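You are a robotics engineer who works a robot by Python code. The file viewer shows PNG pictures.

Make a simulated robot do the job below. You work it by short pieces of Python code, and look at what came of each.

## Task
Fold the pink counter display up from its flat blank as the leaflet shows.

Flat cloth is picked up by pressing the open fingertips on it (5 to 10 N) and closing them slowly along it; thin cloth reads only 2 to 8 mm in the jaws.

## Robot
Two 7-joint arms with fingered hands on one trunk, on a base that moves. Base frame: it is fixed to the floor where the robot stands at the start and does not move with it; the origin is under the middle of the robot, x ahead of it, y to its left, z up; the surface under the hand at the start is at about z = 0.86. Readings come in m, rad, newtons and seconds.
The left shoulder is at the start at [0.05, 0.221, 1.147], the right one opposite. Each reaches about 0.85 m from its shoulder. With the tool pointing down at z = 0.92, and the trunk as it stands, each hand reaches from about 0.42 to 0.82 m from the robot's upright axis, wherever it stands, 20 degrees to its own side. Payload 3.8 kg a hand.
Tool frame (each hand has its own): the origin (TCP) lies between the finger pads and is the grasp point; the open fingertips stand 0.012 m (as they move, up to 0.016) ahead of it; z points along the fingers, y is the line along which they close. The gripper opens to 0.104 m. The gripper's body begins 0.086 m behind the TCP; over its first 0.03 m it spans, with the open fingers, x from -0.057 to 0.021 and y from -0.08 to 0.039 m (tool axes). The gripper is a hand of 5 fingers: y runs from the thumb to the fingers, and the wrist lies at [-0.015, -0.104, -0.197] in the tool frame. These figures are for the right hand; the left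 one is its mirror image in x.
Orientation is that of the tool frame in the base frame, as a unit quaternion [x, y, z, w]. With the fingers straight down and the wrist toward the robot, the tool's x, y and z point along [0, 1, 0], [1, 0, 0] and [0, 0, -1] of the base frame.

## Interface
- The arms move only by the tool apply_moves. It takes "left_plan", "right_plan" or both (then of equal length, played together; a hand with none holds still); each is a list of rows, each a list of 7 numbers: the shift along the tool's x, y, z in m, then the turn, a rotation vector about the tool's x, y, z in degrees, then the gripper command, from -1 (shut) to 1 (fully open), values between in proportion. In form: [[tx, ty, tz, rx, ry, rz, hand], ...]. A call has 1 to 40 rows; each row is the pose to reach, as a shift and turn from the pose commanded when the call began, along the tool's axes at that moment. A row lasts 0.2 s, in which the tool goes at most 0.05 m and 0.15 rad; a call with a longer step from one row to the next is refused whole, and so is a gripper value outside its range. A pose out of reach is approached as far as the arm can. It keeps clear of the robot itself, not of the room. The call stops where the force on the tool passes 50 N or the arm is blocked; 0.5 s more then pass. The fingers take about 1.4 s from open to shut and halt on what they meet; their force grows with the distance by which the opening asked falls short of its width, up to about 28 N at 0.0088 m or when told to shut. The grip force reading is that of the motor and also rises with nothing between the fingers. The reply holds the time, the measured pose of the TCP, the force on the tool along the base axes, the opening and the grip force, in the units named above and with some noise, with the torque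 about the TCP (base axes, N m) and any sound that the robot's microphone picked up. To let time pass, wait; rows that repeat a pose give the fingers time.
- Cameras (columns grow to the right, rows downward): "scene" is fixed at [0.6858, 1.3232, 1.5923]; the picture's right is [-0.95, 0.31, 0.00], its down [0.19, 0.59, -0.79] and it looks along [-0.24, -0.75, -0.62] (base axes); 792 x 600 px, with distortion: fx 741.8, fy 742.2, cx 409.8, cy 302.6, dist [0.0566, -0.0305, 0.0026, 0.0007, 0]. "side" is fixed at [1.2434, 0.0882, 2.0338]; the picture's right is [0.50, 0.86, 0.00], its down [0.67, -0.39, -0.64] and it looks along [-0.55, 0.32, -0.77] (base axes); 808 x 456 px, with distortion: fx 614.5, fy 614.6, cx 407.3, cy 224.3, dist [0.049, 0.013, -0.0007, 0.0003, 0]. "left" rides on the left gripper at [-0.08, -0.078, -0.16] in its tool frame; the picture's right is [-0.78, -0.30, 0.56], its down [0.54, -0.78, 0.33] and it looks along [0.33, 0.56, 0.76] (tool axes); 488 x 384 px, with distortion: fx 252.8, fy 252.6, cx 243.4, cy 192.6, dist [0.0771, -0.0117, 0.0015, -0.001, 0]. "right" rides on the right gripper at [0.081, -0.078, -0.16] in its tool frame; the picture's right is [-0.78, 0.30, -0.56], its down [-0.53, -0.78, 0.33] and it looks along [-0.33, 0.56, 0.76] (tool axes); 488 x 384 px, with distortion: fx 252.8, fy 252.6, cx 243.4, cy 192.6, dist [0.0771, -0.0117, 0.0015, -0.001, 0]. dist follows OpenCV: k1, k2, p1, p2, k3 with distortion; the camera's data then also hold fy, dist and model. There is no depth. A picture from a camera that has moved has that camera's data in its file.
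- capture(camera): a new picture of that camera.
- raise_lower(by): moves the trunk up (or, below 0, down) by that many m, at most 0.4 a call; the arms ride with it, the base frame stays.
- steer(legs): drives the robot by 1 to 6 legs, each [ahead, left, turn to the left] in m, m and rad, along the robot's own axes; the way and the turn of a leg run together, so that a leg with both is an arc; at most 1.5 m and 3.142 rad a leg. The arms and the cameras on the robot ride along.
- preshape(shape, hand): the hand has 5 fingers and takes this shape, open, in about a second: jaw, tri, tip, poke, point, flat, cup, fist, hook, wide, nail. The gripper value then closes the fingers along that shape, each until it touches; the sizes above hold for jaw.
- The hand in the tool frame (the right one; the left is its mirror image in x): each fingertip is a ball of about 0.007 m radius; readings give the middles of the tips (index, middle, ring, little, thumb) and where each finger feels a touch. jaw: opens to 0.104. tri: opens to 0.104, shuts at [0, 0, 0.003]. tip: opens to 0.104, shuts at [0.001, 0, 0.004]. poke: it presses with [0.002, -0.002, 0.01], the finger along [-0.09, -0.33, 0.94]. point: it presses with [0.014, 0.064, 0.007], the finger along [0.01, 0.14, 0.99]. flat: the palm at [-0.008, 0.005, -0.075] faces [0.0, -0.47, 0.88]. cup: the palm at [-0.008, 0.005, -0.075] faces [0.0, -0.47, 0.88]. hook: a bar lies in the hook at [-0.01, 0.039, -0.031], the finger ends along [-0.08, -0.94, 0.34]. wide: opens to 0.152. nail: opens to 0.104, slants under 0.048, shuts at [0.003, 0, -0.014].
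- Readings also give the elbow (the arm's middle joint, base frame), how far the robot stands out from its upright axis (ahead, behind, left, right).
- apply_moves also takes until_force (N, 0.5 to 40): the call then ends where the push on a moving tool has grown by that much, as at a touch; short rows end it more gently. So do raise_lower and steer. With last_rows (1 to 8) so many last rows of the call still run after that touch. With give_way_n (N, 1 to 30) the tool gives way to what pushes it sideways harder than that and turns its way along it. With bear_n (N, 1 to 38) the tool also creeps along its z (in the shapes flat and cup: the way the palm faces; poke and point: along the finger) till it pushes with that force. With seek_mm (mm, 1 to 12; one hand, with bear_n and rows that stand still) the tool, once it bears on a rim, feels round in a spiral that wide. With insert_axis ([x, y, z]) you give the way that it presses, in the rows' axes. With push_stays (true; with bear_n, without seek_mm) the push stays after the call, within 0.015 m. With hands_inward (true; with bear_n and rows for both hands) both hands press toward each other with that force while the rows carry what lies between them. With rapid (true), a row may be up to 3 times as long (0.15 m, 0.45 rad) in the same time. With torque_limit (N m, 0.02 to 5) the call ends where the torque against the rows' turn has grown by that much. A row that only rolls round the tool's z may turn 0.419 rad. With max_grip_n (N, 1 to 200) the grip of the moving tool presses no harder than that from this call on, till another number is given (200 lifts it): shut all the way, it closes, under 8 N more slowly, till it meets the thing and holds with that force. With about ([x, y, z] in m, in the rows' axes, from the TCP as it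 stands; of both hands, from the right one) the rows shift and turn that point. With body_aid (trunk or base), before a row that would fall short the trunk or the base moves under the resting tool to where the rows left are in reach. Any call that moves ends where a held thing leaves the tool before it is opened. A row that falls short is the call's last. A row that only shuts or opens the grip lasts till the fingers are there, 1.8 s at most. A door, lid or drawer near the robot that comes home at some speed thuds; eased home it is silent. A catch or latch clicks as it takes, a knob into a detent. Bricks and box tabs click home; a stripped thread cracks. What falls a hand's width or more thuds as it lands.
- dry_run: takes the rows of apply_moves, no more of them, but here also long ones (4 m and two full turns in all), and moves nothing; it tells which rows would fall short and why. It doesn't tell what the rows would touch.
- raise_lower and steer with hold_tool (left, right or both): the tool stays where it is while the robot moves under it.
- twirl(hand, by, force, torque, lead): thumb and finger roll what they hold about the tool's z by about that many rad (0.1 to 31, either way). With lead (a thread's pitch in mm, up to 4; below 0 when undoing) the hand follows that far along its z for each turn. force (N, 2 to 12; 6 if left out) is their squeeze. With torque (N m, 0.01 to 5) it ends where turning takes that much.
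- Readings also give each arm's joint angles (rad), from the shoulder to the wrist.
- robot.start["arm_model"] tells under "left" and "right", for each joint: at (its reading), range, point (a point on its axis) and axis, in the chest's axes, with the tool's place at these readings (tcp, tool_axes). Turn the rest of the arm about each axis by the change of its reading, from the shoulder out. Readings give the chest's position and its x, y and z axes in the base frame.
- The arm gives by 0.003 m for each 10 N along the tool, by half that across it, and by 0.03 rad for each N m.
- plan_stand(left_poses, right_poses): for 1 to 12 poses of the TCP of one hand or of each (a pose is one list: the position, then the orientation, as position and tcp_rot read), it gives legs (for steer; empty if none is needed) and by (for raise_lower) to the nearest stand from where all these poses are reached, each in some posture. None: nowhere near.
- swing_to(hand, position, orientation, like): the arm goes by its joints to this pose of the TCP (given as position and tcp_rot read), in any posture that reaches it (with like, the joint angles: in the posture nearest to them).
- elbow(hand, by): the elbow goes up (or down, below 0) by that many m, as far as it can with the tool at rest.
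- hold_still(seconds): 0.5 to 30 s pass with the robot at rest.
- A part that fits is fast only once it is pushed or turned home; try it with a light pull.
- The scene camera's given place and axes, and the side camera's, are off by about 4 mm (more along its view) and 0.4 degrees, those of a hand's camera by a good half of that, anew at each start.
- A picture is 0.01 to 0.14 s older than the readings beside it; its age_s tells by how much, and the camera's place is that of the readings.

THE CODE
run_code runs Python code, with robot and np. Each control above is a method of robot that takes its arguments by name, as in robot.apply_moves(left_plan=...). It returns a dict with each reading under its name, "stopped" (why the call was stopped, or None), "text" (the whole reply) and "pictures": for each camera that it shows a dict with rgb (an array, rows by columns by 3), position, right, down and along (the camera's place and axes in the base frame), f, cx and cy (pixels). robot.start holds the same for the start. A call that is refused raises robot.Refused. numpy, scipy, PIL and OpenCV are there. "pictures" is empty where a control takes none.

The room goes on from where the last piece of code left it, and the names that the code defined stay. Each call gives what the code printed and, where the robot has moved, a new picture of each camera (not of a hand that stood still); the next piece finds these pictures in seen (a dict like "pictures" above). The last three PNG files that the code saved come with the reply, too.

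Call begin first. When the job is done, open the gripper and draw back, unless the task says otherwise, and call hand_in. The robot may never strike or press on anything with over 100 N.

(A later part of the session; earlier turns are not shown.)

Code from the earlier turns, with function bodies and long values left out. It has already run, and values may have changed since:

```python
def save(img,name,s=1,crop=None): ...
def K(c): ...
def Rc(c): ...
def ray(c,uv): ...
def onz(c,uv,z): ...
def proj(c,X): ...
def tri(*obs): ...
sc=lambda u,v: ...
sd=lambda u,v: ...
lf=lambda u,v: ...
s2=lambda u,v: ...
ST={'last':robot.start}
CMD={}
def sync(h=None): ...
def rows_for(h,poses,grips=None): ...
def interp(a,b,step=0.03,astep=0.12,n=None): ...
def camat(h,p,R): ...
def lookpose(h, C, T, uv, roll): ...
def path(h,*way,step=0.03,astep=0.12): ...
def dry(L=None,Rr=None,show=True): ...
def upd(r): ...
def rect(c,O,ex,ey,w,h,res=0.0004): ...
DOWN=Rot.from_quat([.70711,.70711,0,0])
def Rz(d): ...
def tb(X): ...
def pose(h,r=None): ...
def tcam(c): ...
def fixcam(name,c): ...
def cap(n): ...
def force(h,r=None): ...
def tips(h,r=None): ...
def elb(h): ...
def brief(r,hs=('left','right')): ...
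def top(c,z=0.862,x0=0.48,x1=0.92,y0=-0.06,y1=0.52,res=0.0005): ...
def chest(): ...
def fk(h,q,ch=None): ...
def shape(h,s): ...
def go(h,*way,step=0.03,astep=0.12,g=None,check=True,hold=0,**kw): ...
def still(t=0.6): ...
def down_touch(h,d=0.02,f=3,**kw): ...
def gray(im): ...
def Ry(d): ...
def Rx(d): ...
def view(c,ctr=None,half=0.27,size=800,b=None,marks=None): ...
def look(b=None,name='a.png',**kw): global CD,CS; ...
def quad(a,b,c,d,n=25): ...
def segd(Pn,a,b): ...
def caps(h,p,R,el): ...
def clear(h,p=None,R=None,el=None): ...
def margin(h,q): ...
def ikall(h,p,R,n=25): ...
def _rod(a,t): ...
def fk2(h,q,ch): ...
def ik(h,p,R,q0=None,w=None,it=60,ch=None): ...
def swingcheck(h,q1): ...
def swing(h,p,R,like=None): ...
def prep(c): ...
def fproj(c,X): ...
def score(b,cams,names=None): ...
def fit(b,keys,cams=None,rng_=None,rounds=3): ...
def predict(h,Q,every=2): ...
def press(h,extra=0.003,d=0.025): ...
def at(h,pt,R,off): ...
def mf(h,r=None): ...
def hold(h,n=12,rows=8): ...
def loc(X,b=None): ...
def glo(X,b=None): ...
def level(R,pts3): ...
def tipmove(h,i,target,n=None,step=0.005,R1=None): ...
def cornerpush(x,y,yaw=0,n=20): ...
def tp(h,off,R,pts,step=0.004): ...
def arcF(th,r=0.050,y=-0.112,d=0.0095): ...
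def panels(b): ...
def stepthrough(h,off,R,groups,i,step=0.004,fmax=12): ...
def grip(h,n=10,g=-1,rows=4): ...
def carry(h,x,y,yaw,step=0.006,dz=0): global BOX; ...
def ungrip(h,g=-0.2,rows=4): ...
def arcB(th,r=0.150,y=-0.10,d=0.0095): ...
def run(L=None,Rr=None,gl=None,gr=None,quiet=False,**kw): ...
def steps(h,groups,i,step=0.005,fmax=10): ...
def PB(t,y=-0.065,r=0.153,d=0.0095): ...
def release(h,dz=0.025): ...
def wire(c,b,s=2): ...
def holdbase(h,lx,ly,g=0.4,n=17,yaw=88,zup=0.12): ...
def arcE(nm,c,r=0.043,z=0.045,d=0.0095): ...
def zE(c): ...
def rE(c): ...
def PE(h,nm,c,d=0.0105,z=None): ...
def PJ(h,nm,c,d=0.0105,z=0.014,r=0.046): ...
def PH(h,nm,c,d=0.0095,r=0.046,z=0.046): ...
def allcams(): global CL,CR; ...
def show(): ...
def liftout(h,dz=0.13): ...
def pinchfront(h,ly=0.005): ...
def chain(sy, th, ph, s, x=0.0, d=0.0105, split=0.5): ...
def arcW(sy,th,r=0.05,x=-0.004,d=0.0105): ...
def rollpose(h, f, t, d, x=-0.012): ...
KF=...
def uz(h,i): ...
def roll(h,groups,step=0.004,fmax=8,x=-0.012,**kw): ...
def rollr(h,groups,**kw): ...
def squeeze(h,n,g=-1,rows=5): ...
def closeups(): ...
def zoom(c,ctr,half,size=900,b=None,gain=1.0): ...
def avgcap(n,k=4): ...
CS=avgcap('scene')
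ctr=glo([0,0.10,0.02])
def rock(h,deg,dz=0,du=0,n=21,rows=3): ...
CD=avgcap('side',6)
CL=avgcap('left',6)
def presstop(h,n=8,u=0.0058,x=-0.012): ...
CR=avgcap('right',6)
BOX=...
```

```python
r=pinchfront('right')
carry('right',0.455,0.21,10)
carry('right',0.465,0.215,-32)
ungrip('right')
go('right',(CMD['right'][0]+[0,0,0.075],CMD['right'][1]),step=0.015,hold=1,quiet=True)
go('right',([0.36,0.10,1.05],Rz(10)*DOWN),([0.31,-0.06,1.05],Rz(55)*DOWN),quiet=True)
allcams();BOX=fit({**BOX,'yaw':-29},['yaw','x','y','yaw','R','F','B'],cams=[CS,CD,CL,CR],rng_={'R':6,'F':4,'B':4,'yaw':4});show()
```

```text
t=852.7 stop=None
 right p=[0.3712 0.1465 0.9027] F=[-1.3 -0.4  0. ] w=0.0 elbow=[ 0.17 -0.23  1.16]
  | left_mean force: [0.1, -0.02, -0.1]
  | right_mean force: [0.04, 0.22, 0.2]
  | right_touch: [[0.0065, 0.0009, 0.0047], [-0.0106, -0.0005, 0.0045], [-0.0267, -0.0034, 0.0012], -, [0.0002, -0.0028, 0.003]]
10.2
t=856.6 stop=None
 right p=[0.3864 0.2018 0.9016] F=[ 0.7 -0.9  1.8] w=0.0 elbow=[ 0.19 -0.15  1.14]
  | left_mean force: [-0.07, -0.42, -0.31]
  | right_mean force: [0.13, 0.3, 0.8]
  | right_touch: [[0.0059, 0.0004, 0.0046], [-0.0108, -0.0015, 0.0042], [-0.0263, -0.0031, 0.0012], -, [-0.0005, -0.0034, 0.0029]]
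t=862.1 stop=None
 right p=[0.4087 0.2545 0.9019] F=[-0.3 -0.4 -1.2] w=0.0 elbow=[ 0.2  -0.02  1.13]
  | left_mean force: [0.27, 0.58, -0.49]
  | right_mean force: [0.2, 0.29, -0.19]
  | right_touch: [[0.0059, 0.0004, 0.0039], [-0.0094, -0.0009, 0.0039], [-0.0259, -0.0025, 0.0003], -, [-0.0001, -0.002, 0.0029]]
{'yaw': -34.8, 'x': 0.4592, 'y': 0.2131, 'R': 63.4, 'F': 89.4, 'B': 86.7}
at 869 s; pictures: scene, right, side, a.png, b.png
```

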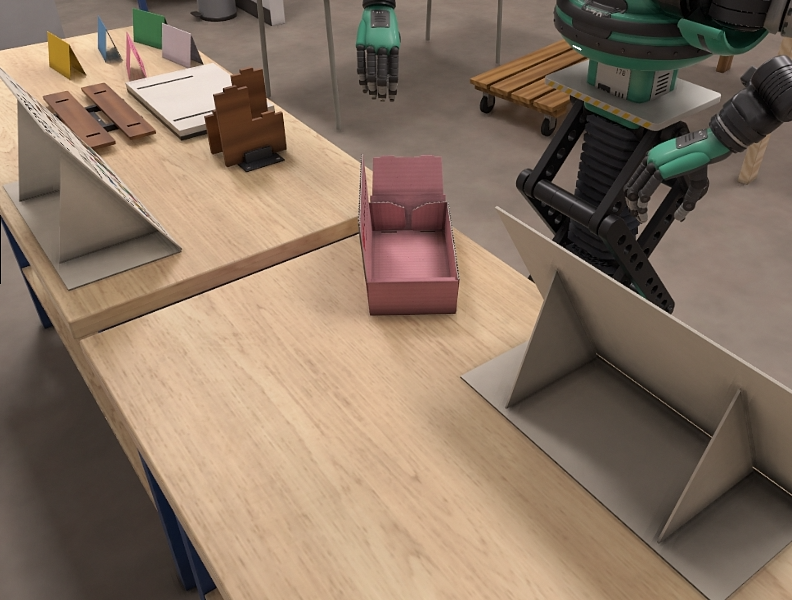

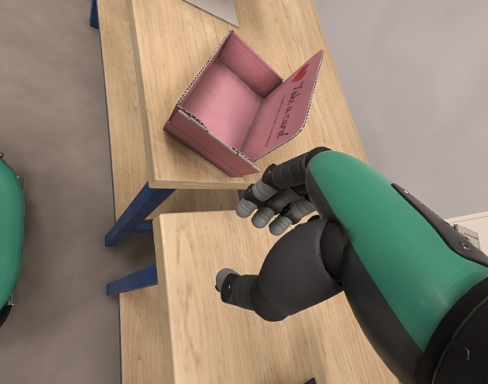

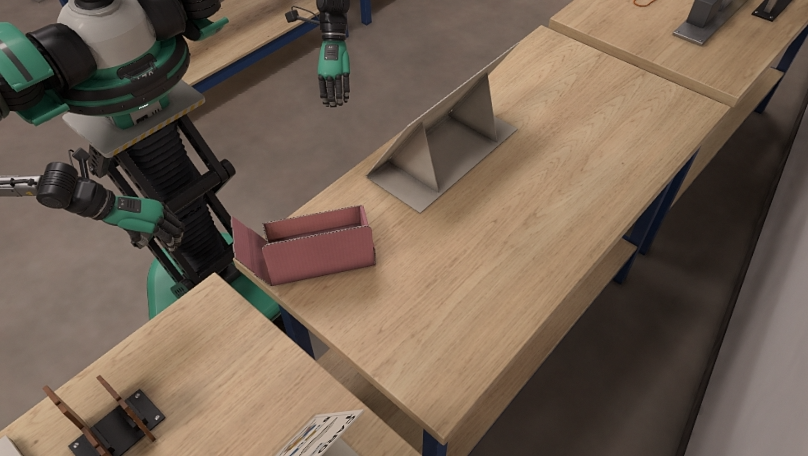

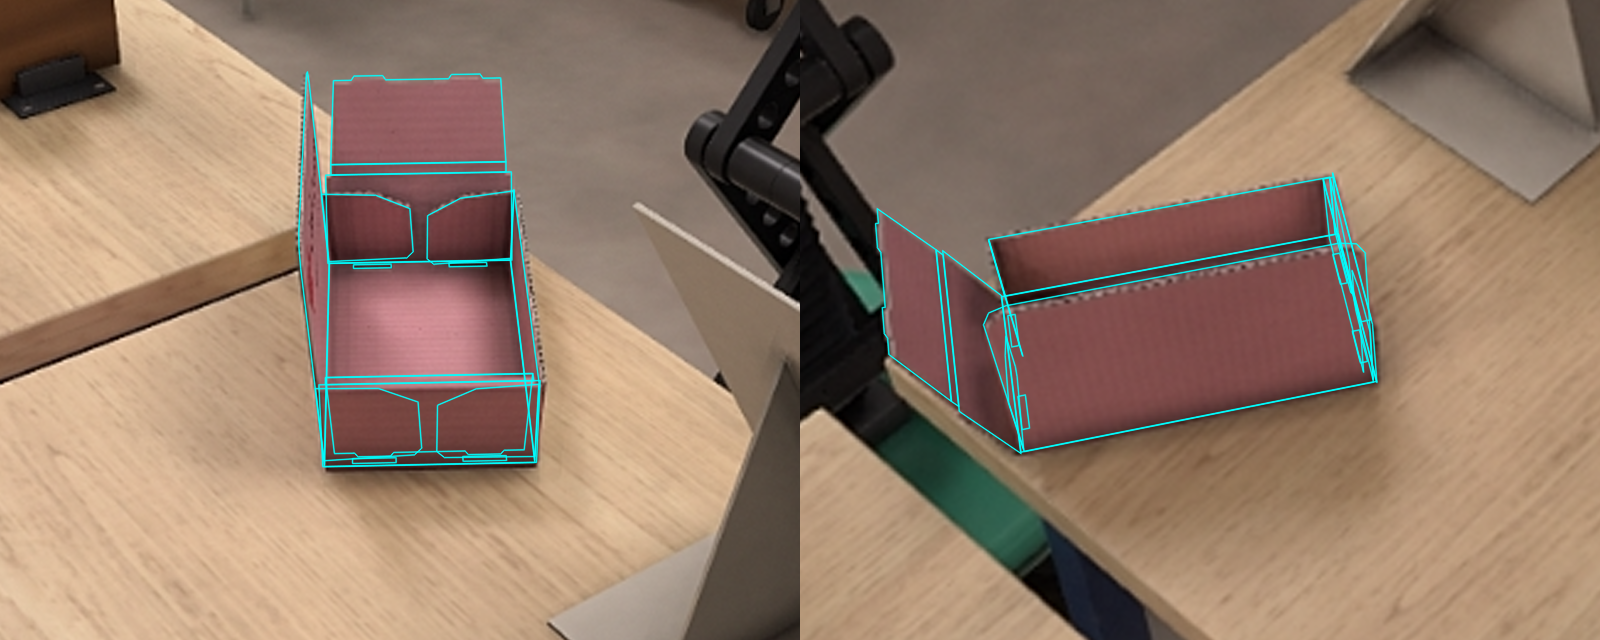

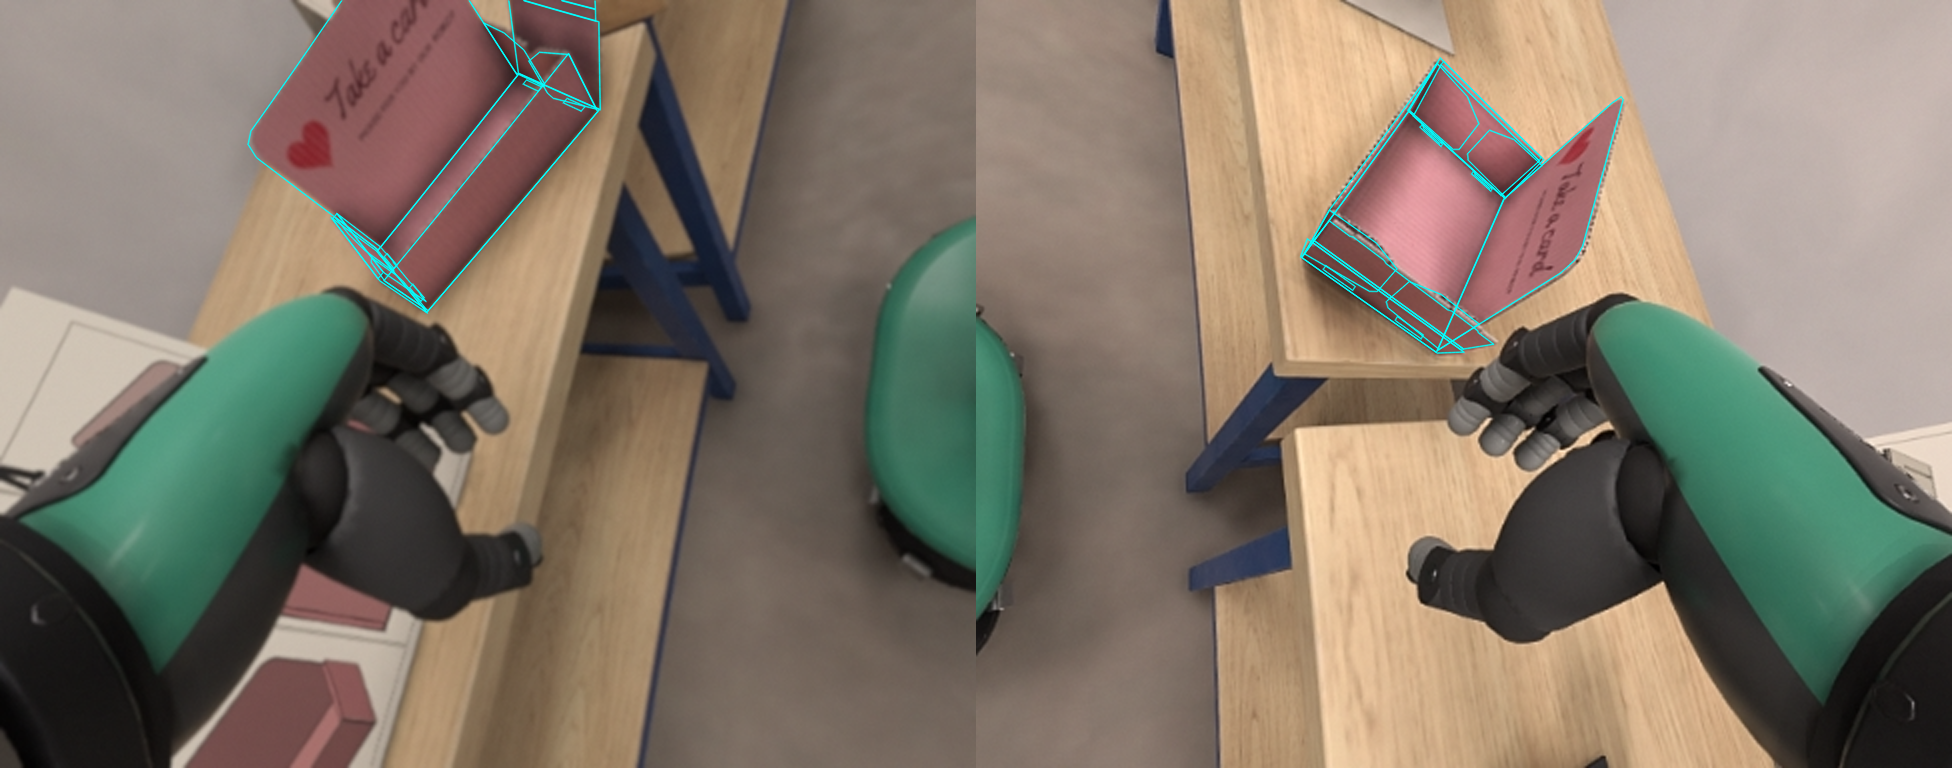

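```python
BOX=fit(BOX,['FR','BR','x','y'],cams=[CS,CD,CL,CR],rng_={'FR':8,'BR':8,'x':0.002,'y':0.002})
shape('left','tip')
go('left',([0.36,0.33,1.06],Rz(-80)*DOWN),g=0.4,quiet=True)
r=holdbase('left',-0.018,0.040,g=0.4,yaw=80,zup=0.14)
print([loc(t).round(3) for t in tips('left')])
Q=path('right',*[rollpose('right',*k)[0] for k in KF]);print(predict('right',Q),dry(Rr=Q))
allcams();show()
```

```text
{'FR': 99.6, 'BR': 92.7, 'x': 0.4593, 'y': 0.2132}
(array([ 1.37,  0.22, -1.66,  0.52,  2.21, -1.41, -1.84]), np.float64(0.0001), array([0.21, 0.41, 1.18]), (np.float64(0.084), 'leaflet', 'cam'))
t=881.9 stop=None
 left p=[0.4684 0.2558 0.8747] F=[ 0.5  2.4 17.2] w=0.0776 elbow=[0.21 0.36 1.17]
  | left_mean force: [-0.31, 2.18, 15.18]
  | left_touch: [[-0.0023, 0.0489, 0.0114], -, -, -, [-0.0039, -0.0501, 0.0103]]
  | right_mean force: [0.09, 0.15, 0.15]
[array([-0.009, -0.002,  0.008]), array([-0.009,  0.045,  0.059]), array([0.007, 0.052, 0.068]), array([0.018, 0.055, 0.073]), array([-0.024,  0.083,  0.009])]
(array([ 1.22,  0.71, -1.56,  1.73,  1.14, -0.74,  0.14]), np.float64(0.0001), array([ 0.16, -0.24,  1.16]), (np.float64(0.221), 'holder', 'wrist')) True
at 882 s; pictures: scene, left, side, a.png, b.png
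```

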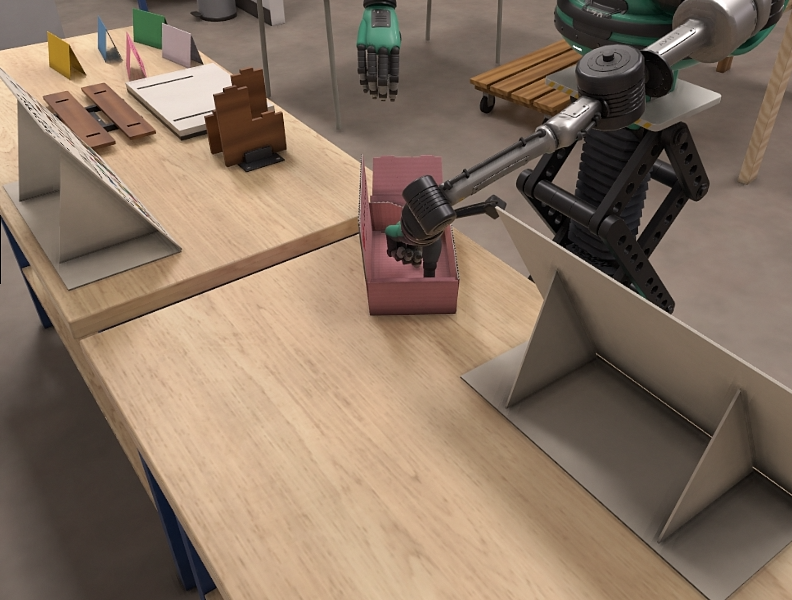

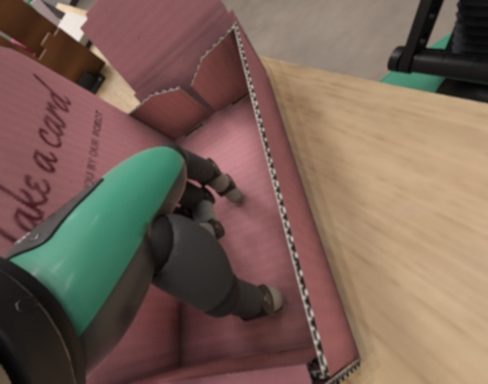

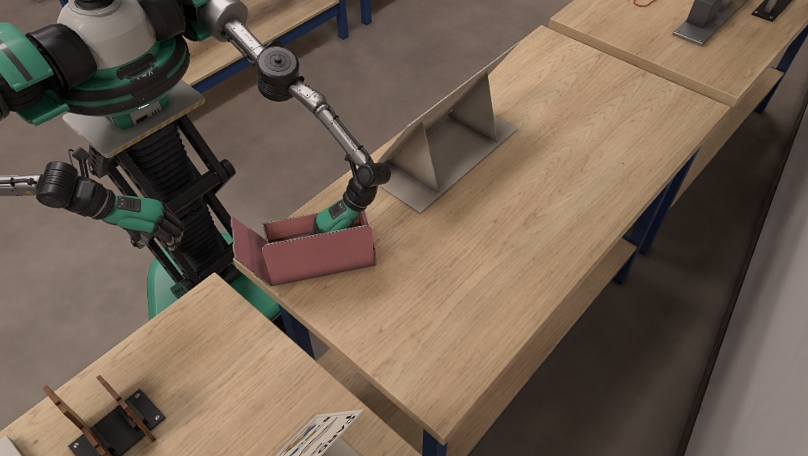

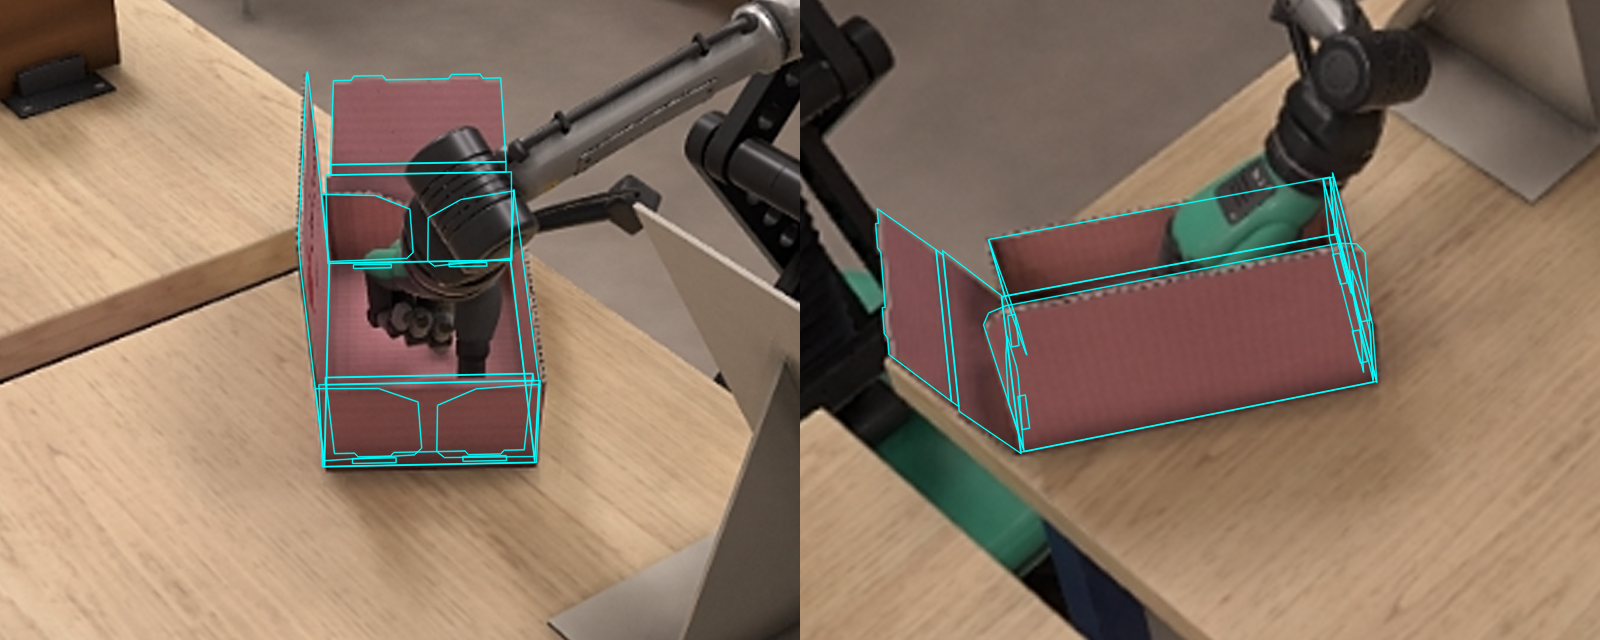

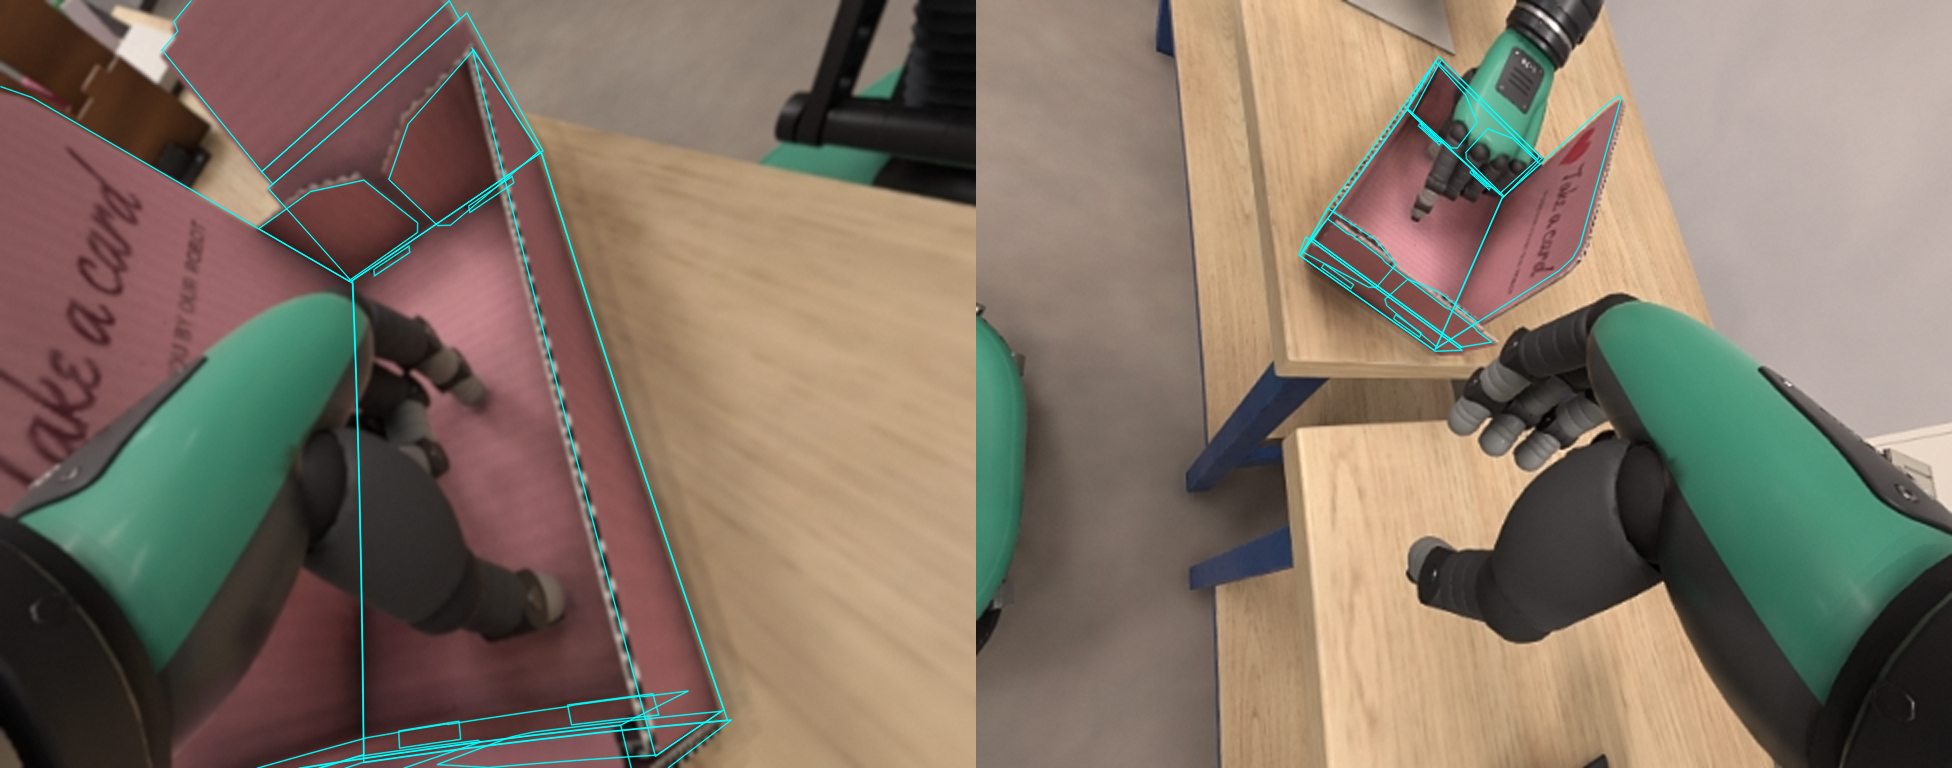

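```python
P0,g0=rollpose('right',(-0.125,0.108),18,0.067)
for i in range(2):
    r=go('right',P0,g=g0,hold=2,step=0.02,quiet=True,max_grip_n=12)
    if not r['stopped']: break
ok=rollr('right',[KF[0:3],KF[3:5],KF[5:7],KF[7:8],KF[8:9],KF[9:10]],step=0.005,fmax=5)
allcams();BOX=fit({**BOX,'R':91,'Rs':60,'Ri':45},['Rs','Ri'],cams=[CS,CD,CL,CR]);show()
```

```text
mid (-0.035, 0.1159) thumb (-0.1002, 0.0958) F [ 0.  -0.2  0. ] hold [-0.8 -0.  17.1] w 0.0525 0.1 [None, [-0.011, 0.054, -0.002], None, None, None]
mid (0.0151, 0.1193) thumb (-0.0501, 0.0992) F [ 0.1 -1.7  0.5] hold [-1.   0.1 17. ] w 0.0533 0.1 [None, [-0.011, 0.046, 0.003], None, None, None]
mid (0.0396, 0.1036) thumb (-0.0248, 0.081) F [-0.1 -1.8  1.2] hold [-0.8  0.1 16.6] w 0.0529 0.1 [[0.01, 0.036, 0.012], None, None, None, None]
mid (0.0486, 0.0937) thumb (-0.0161, 0.0709) F [ 0.  -0.9  1.3] hold [-0.6 -0.1 16.7] w 0.0534 0.0 [[0.011, 0.036, 0.013], None, None, None, None]
mid (0.0532, 0.0795) thumb (-0.0116, 0.0577) F [ 0.6 -0.2  1.9] hold [-0.9  0.2 17.1] w 0.0529 0.0 [None, [-0.008, 0.033, 0.012], None, None, None]
mid (0.0549, 0.0665) thumb (-0.011, 0.0479) F [-0.1 -0.3  1.4] hold [-0.8  0.2 17. ] w 0.0529 0.1 [None, [-0.009, 0.033, 0.012], None, None, None]
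{'Rs': 55.5, 'Ri': 44.5}
at 900 s; pictures: scene, right, left, side, a.png, b.png
```

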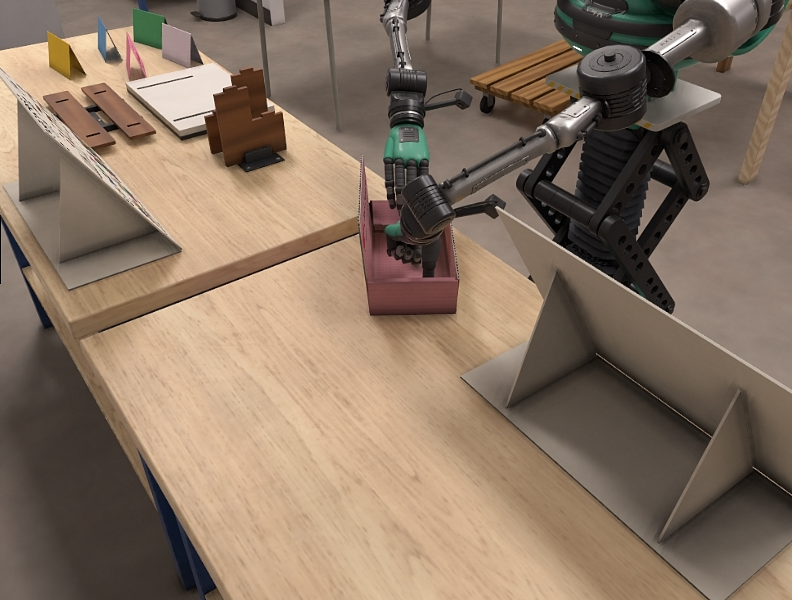

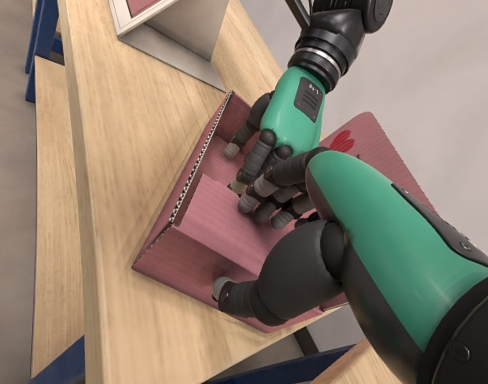

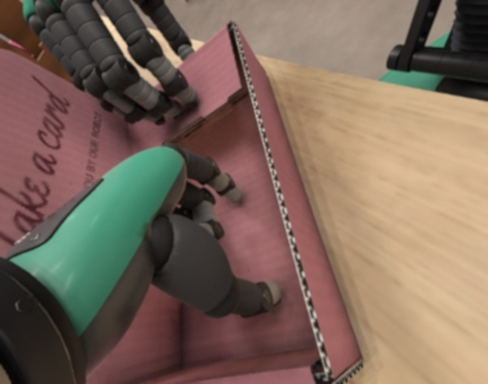

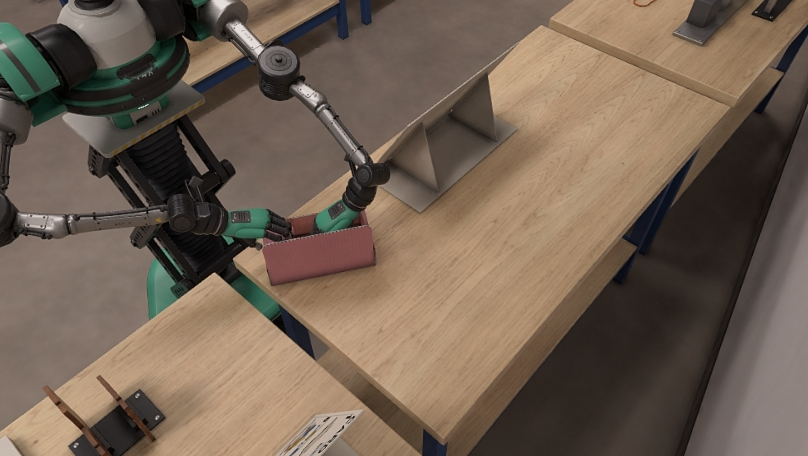

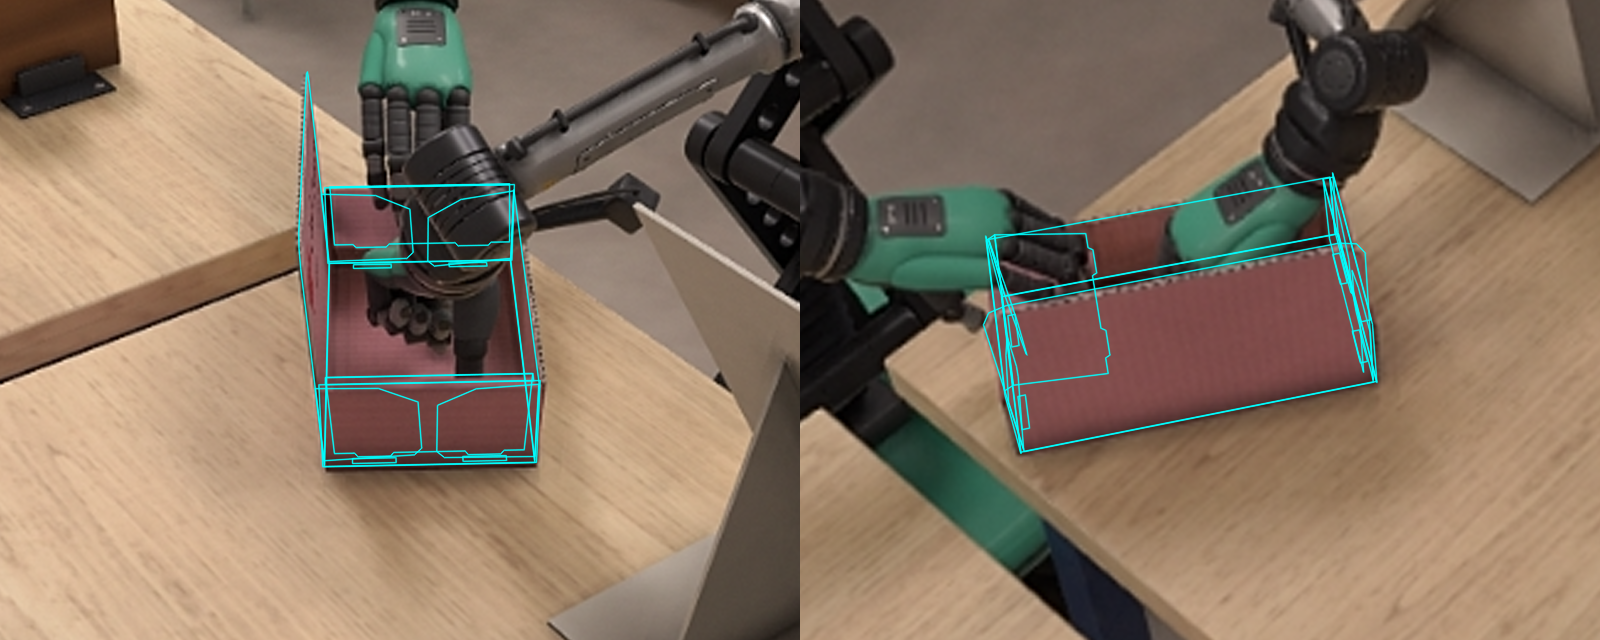

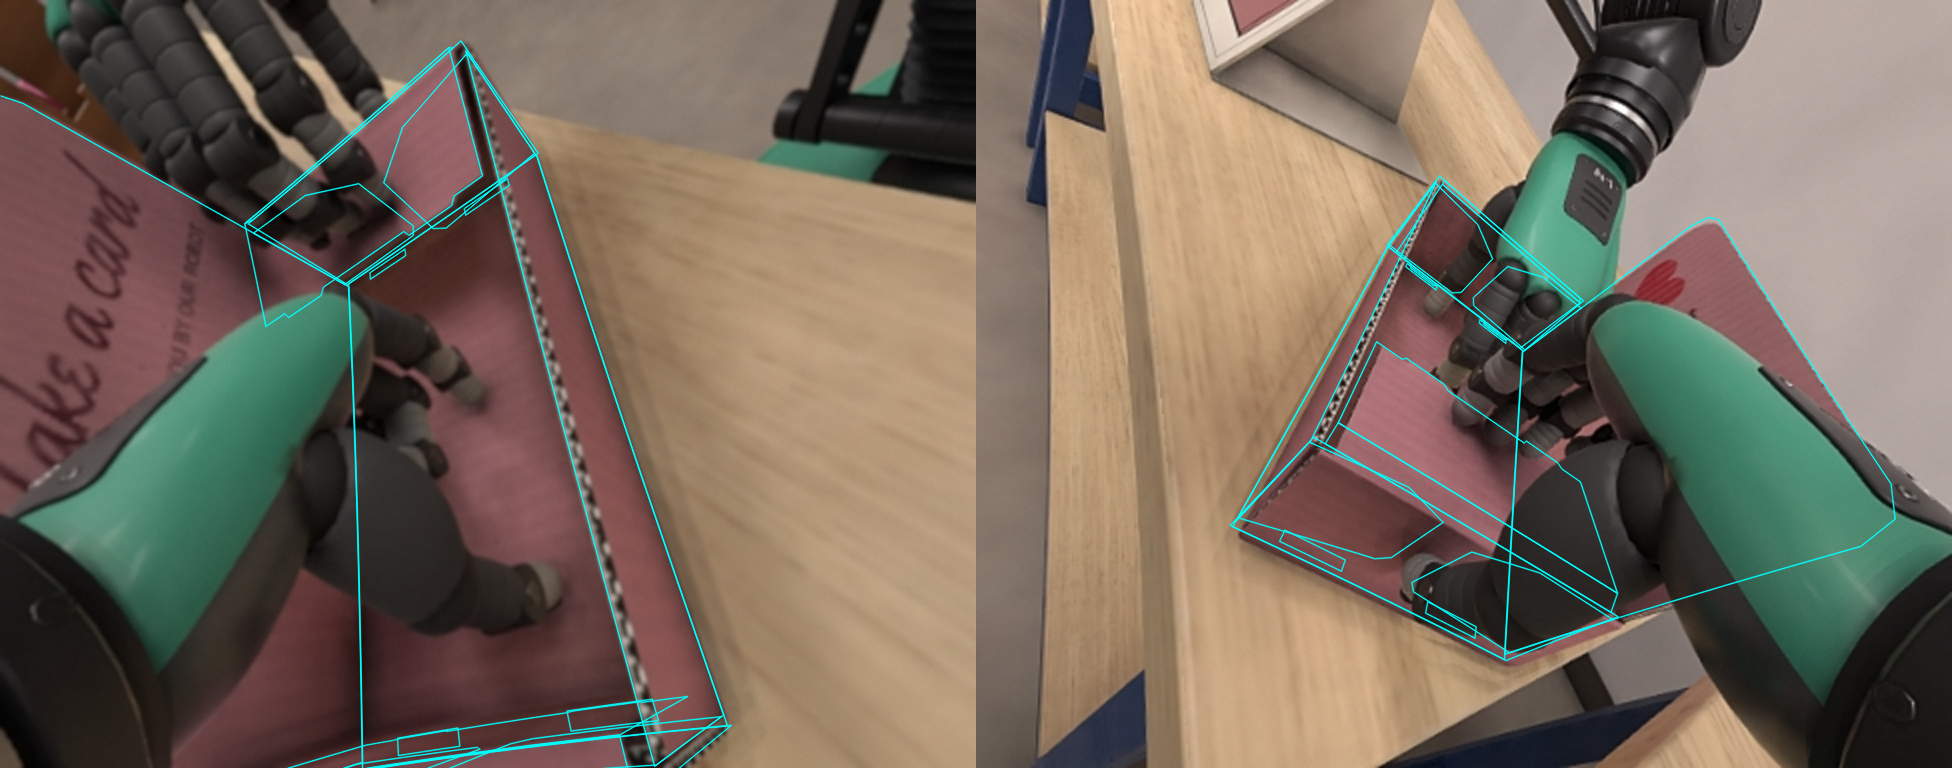

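```python
ok=rollr('right',[KF[10:11],KF[11:12],KF[12:13],[((0.0266,0.027),0,0.037)]],step=0.003,fmax=7)
closeups()
```

```text
mid (0.0515, 0.0526) thumb (-0.0106, 0.0368) F [-0.1  0.4  1.2] hold [-0.7  0.2 17.1] w 0.0496 0.1 [None, [-0.01, 0.031, 0.012], None, None, None]
mid (0.0464, 0.0412) thumb (-0.0081, 0.0324) F [ 0.8 -0.3  2.9] hold [-0.2  0.4 17.2] w 0.0417 1.3 [[0.006, 0.023, 0.008], [-0.011, 0.024, 0.01], [-0.028, 0.021, 0.006], None, None]
mid (0.0376, 0.0345) thumb (-0.0083, 0.0317) F [0.2 0.8 2. ] hold [-0.8  0.4 17. ] w 0.0315 1.8 [[0.006, 0.02, 0.007], [-0.011, 0.019, 0.007], None, None, [-0.0, -0.015, 0.003]]
mid (0.0255, 0.0273) thumb (-0.0066, 0.0294) F [-0.2 -0.   0.5] hold [-1.   0.2 16.8] w 0.0225 4.2 [[0.006, 0.013, 0.004], [-0.011, 0.013, 0.006], None, None, [-0.001, -0.009, 0.003]]
at 909 s; pictures: scene, right, side, a.png, b.png
```

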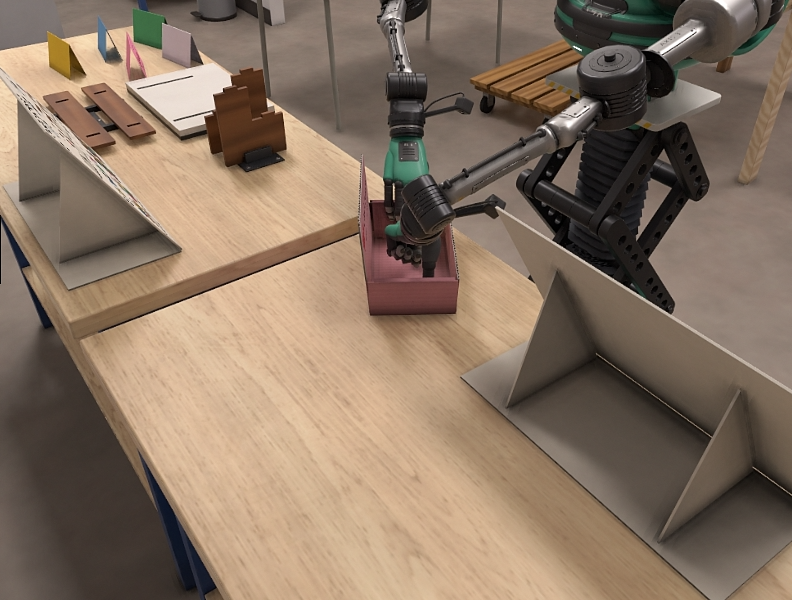

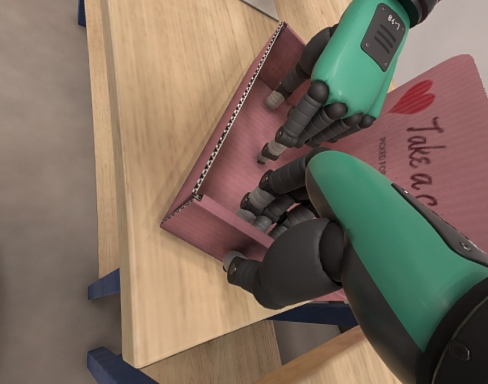

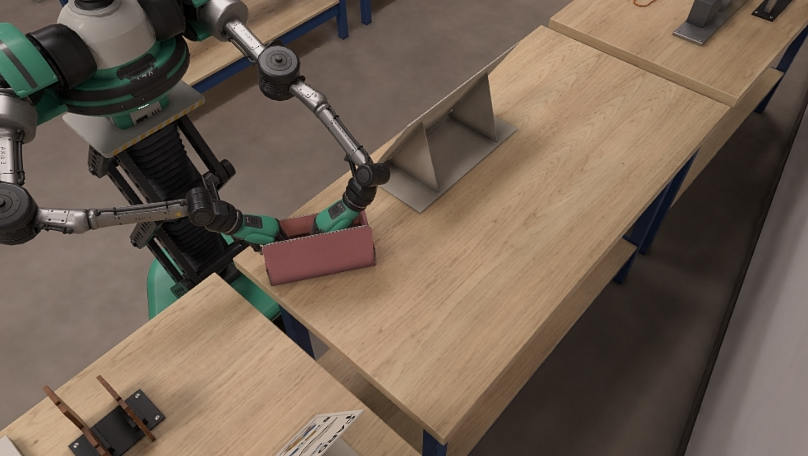

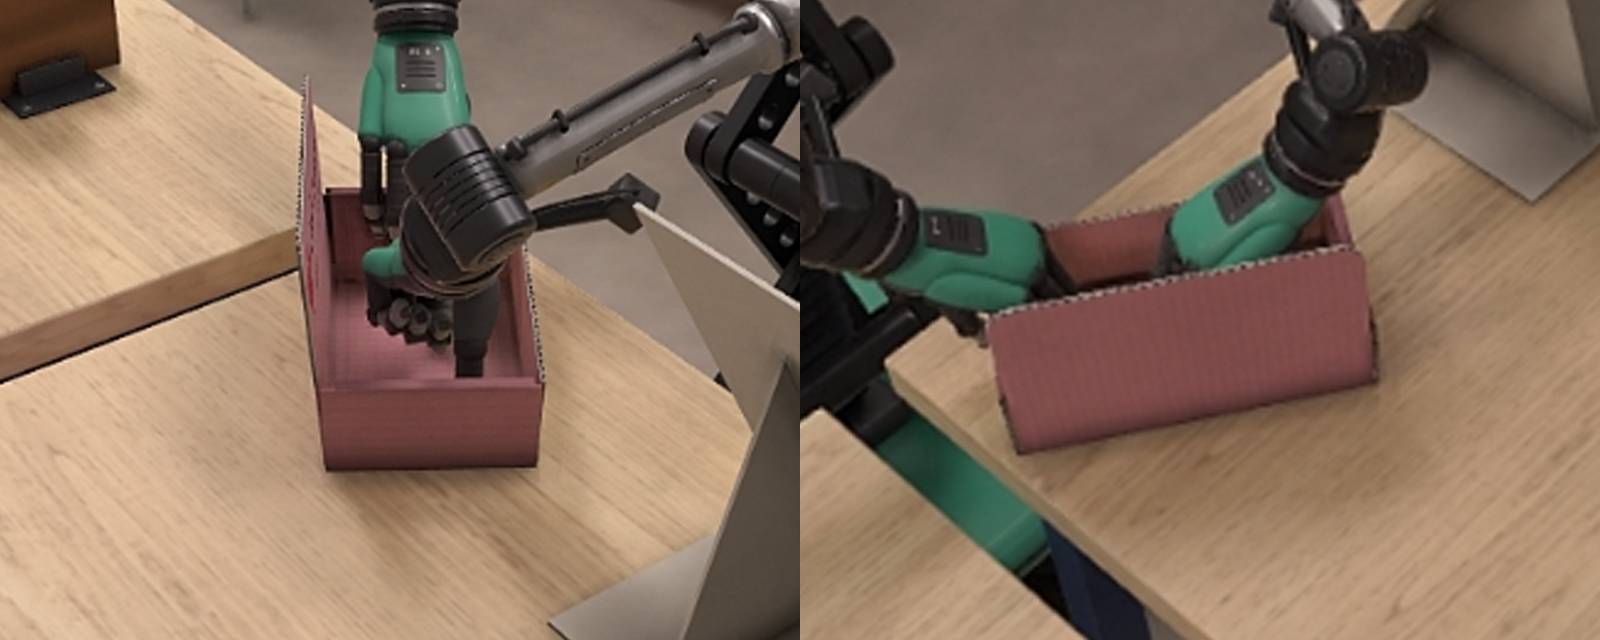

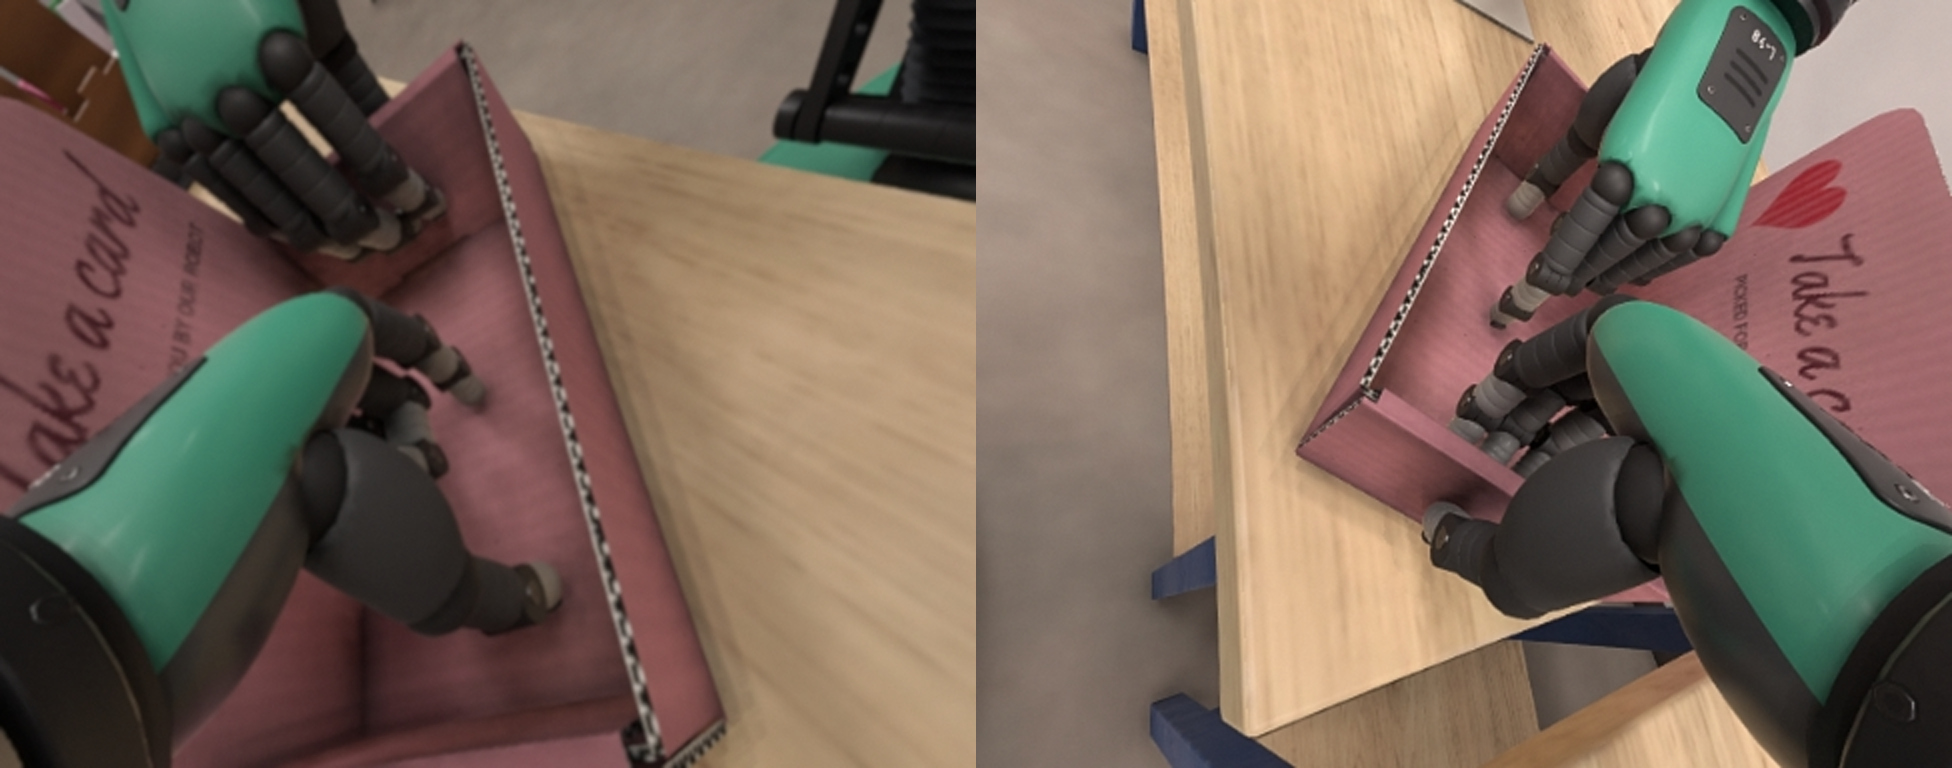

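```python
r=rock('right',0,0.0,-0.002,n=12,rows=1)
r=squeeze('right',16)
tot=0
for i in range(8):
    F=Rz(-BOX['yaw']).apply(mf('right'));fo=-F[1]
    du=float(np.clip(-0.0004*fo-0.0008,-0.002,0.001));dz=float(np.clip(0.0004*F[2]+0.0003,-0.001,0.0015))
    r=rock('right',2,dz,du,n=16 if i<3 else 20);tot+=2
    if (uz('right',0)[0]+uz('right',1)[0])/2-uz('right',4)[0]<0.0205 or np.linalg.norm(mf('right'))>7: break
print(tot);closeups()
```

```text
! STOP stopped in row 3 (right hand): the held thing left the tool; the commanded pose is now the measured one
0 0.0 idx (0.0251, 0.0285) mid (0.0262, 0.0295) thumb (-0.0107, 0.0298) F [-0.2 -0.   0.5] hold [-1.   0.2 16.8] w 0.0217 0.0 [True, True, False, False, False]
16 idx (0.0245, 0.0289) mid (0.0241, 0.0294) thumb (-0.0077, 0.0296) F [-0.   2.7  1. ] hold [-1.2 -0.1 17.2] w 0.0162 15.2 [True, True, True, False, True]
2 0.0007 idx (0.0245, 0.0292) mid (0.0247, 0.0296) thumb (-0.0064, 0.0293) F [-0.3  3.1 -2.4] hold [-1.4 -0.2 17.6] w 0.016 15.8 [True, True, True, True, True]
2 -0.00066 idx (0.0247, 0.0298) mid (0.0235, 0.0299) thumb (-0.0062, 0.0287) F [ 0.  -0.7 -0.6] hold [-0.6  0.5 17.2] w 0.0157 16.1 [True, True, True, True, True]
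2 5.999999999999997e-05 idx (0.0219, 0.0301) mid (0.0216, 0.0297) thumb (-0.0081, 0.0277) F [-0.2 -0.3 -3.5] hold [-1.4  0.4 17.5] w 0.0151 16.2 [True, True, True, True, True]
2 -0.001 idx (0.0182, 0.0303) mid (0.0196, 0.0321) thumb (-0.0071, 0.0293) F [-0.3  0.8  0.1] hold [-0.9  0.2 17.3] w 0.0135 20.0 [True, True, True, True, True]
2 0.00033999999999999997 idx (0.0173, 0.0307) mid (0.0181, 0.0321) thumb (-0.0065, 0.0286) F [ 0.4  0.1 -2.5] hold [-0.9  0.6 17.2] w 0.0127 20.3 [True, True, True, True, True]
2 -0.0007000000000000001 idx (0.0175, 0.0307) mid (0.0182, 0.0322) thumb (-0.0063, 0.0278) F [ 0.6  2.4 -3.1] hold [-1.8  0.2 17.6] w 0.0125 19.9 [True, True, True, True, True]
2 -0.0009400000000000001 idx (0.0168, 0.0326) mid (0.0175, 0.0332) thumb (-0.0058, 0.0281) F [ 0.1  0.7 -1.2] hold [-1.2  0.4 17.5] w 0.0135 19.7 [True, True, True, True, True]
2 -0.00018000000000000004 idx (0.0156, 0.0334) mid (0.0163, 0.0334) thumb (-0.0061, 0.0277) F [ 1.   0.9 -2.9] hold [-1.5  0.4 17.9] w 0.0134 20.2 [True, True, True, True, True]
16
at 921 s; pictures: scene, right, side, a.png, b.png
```

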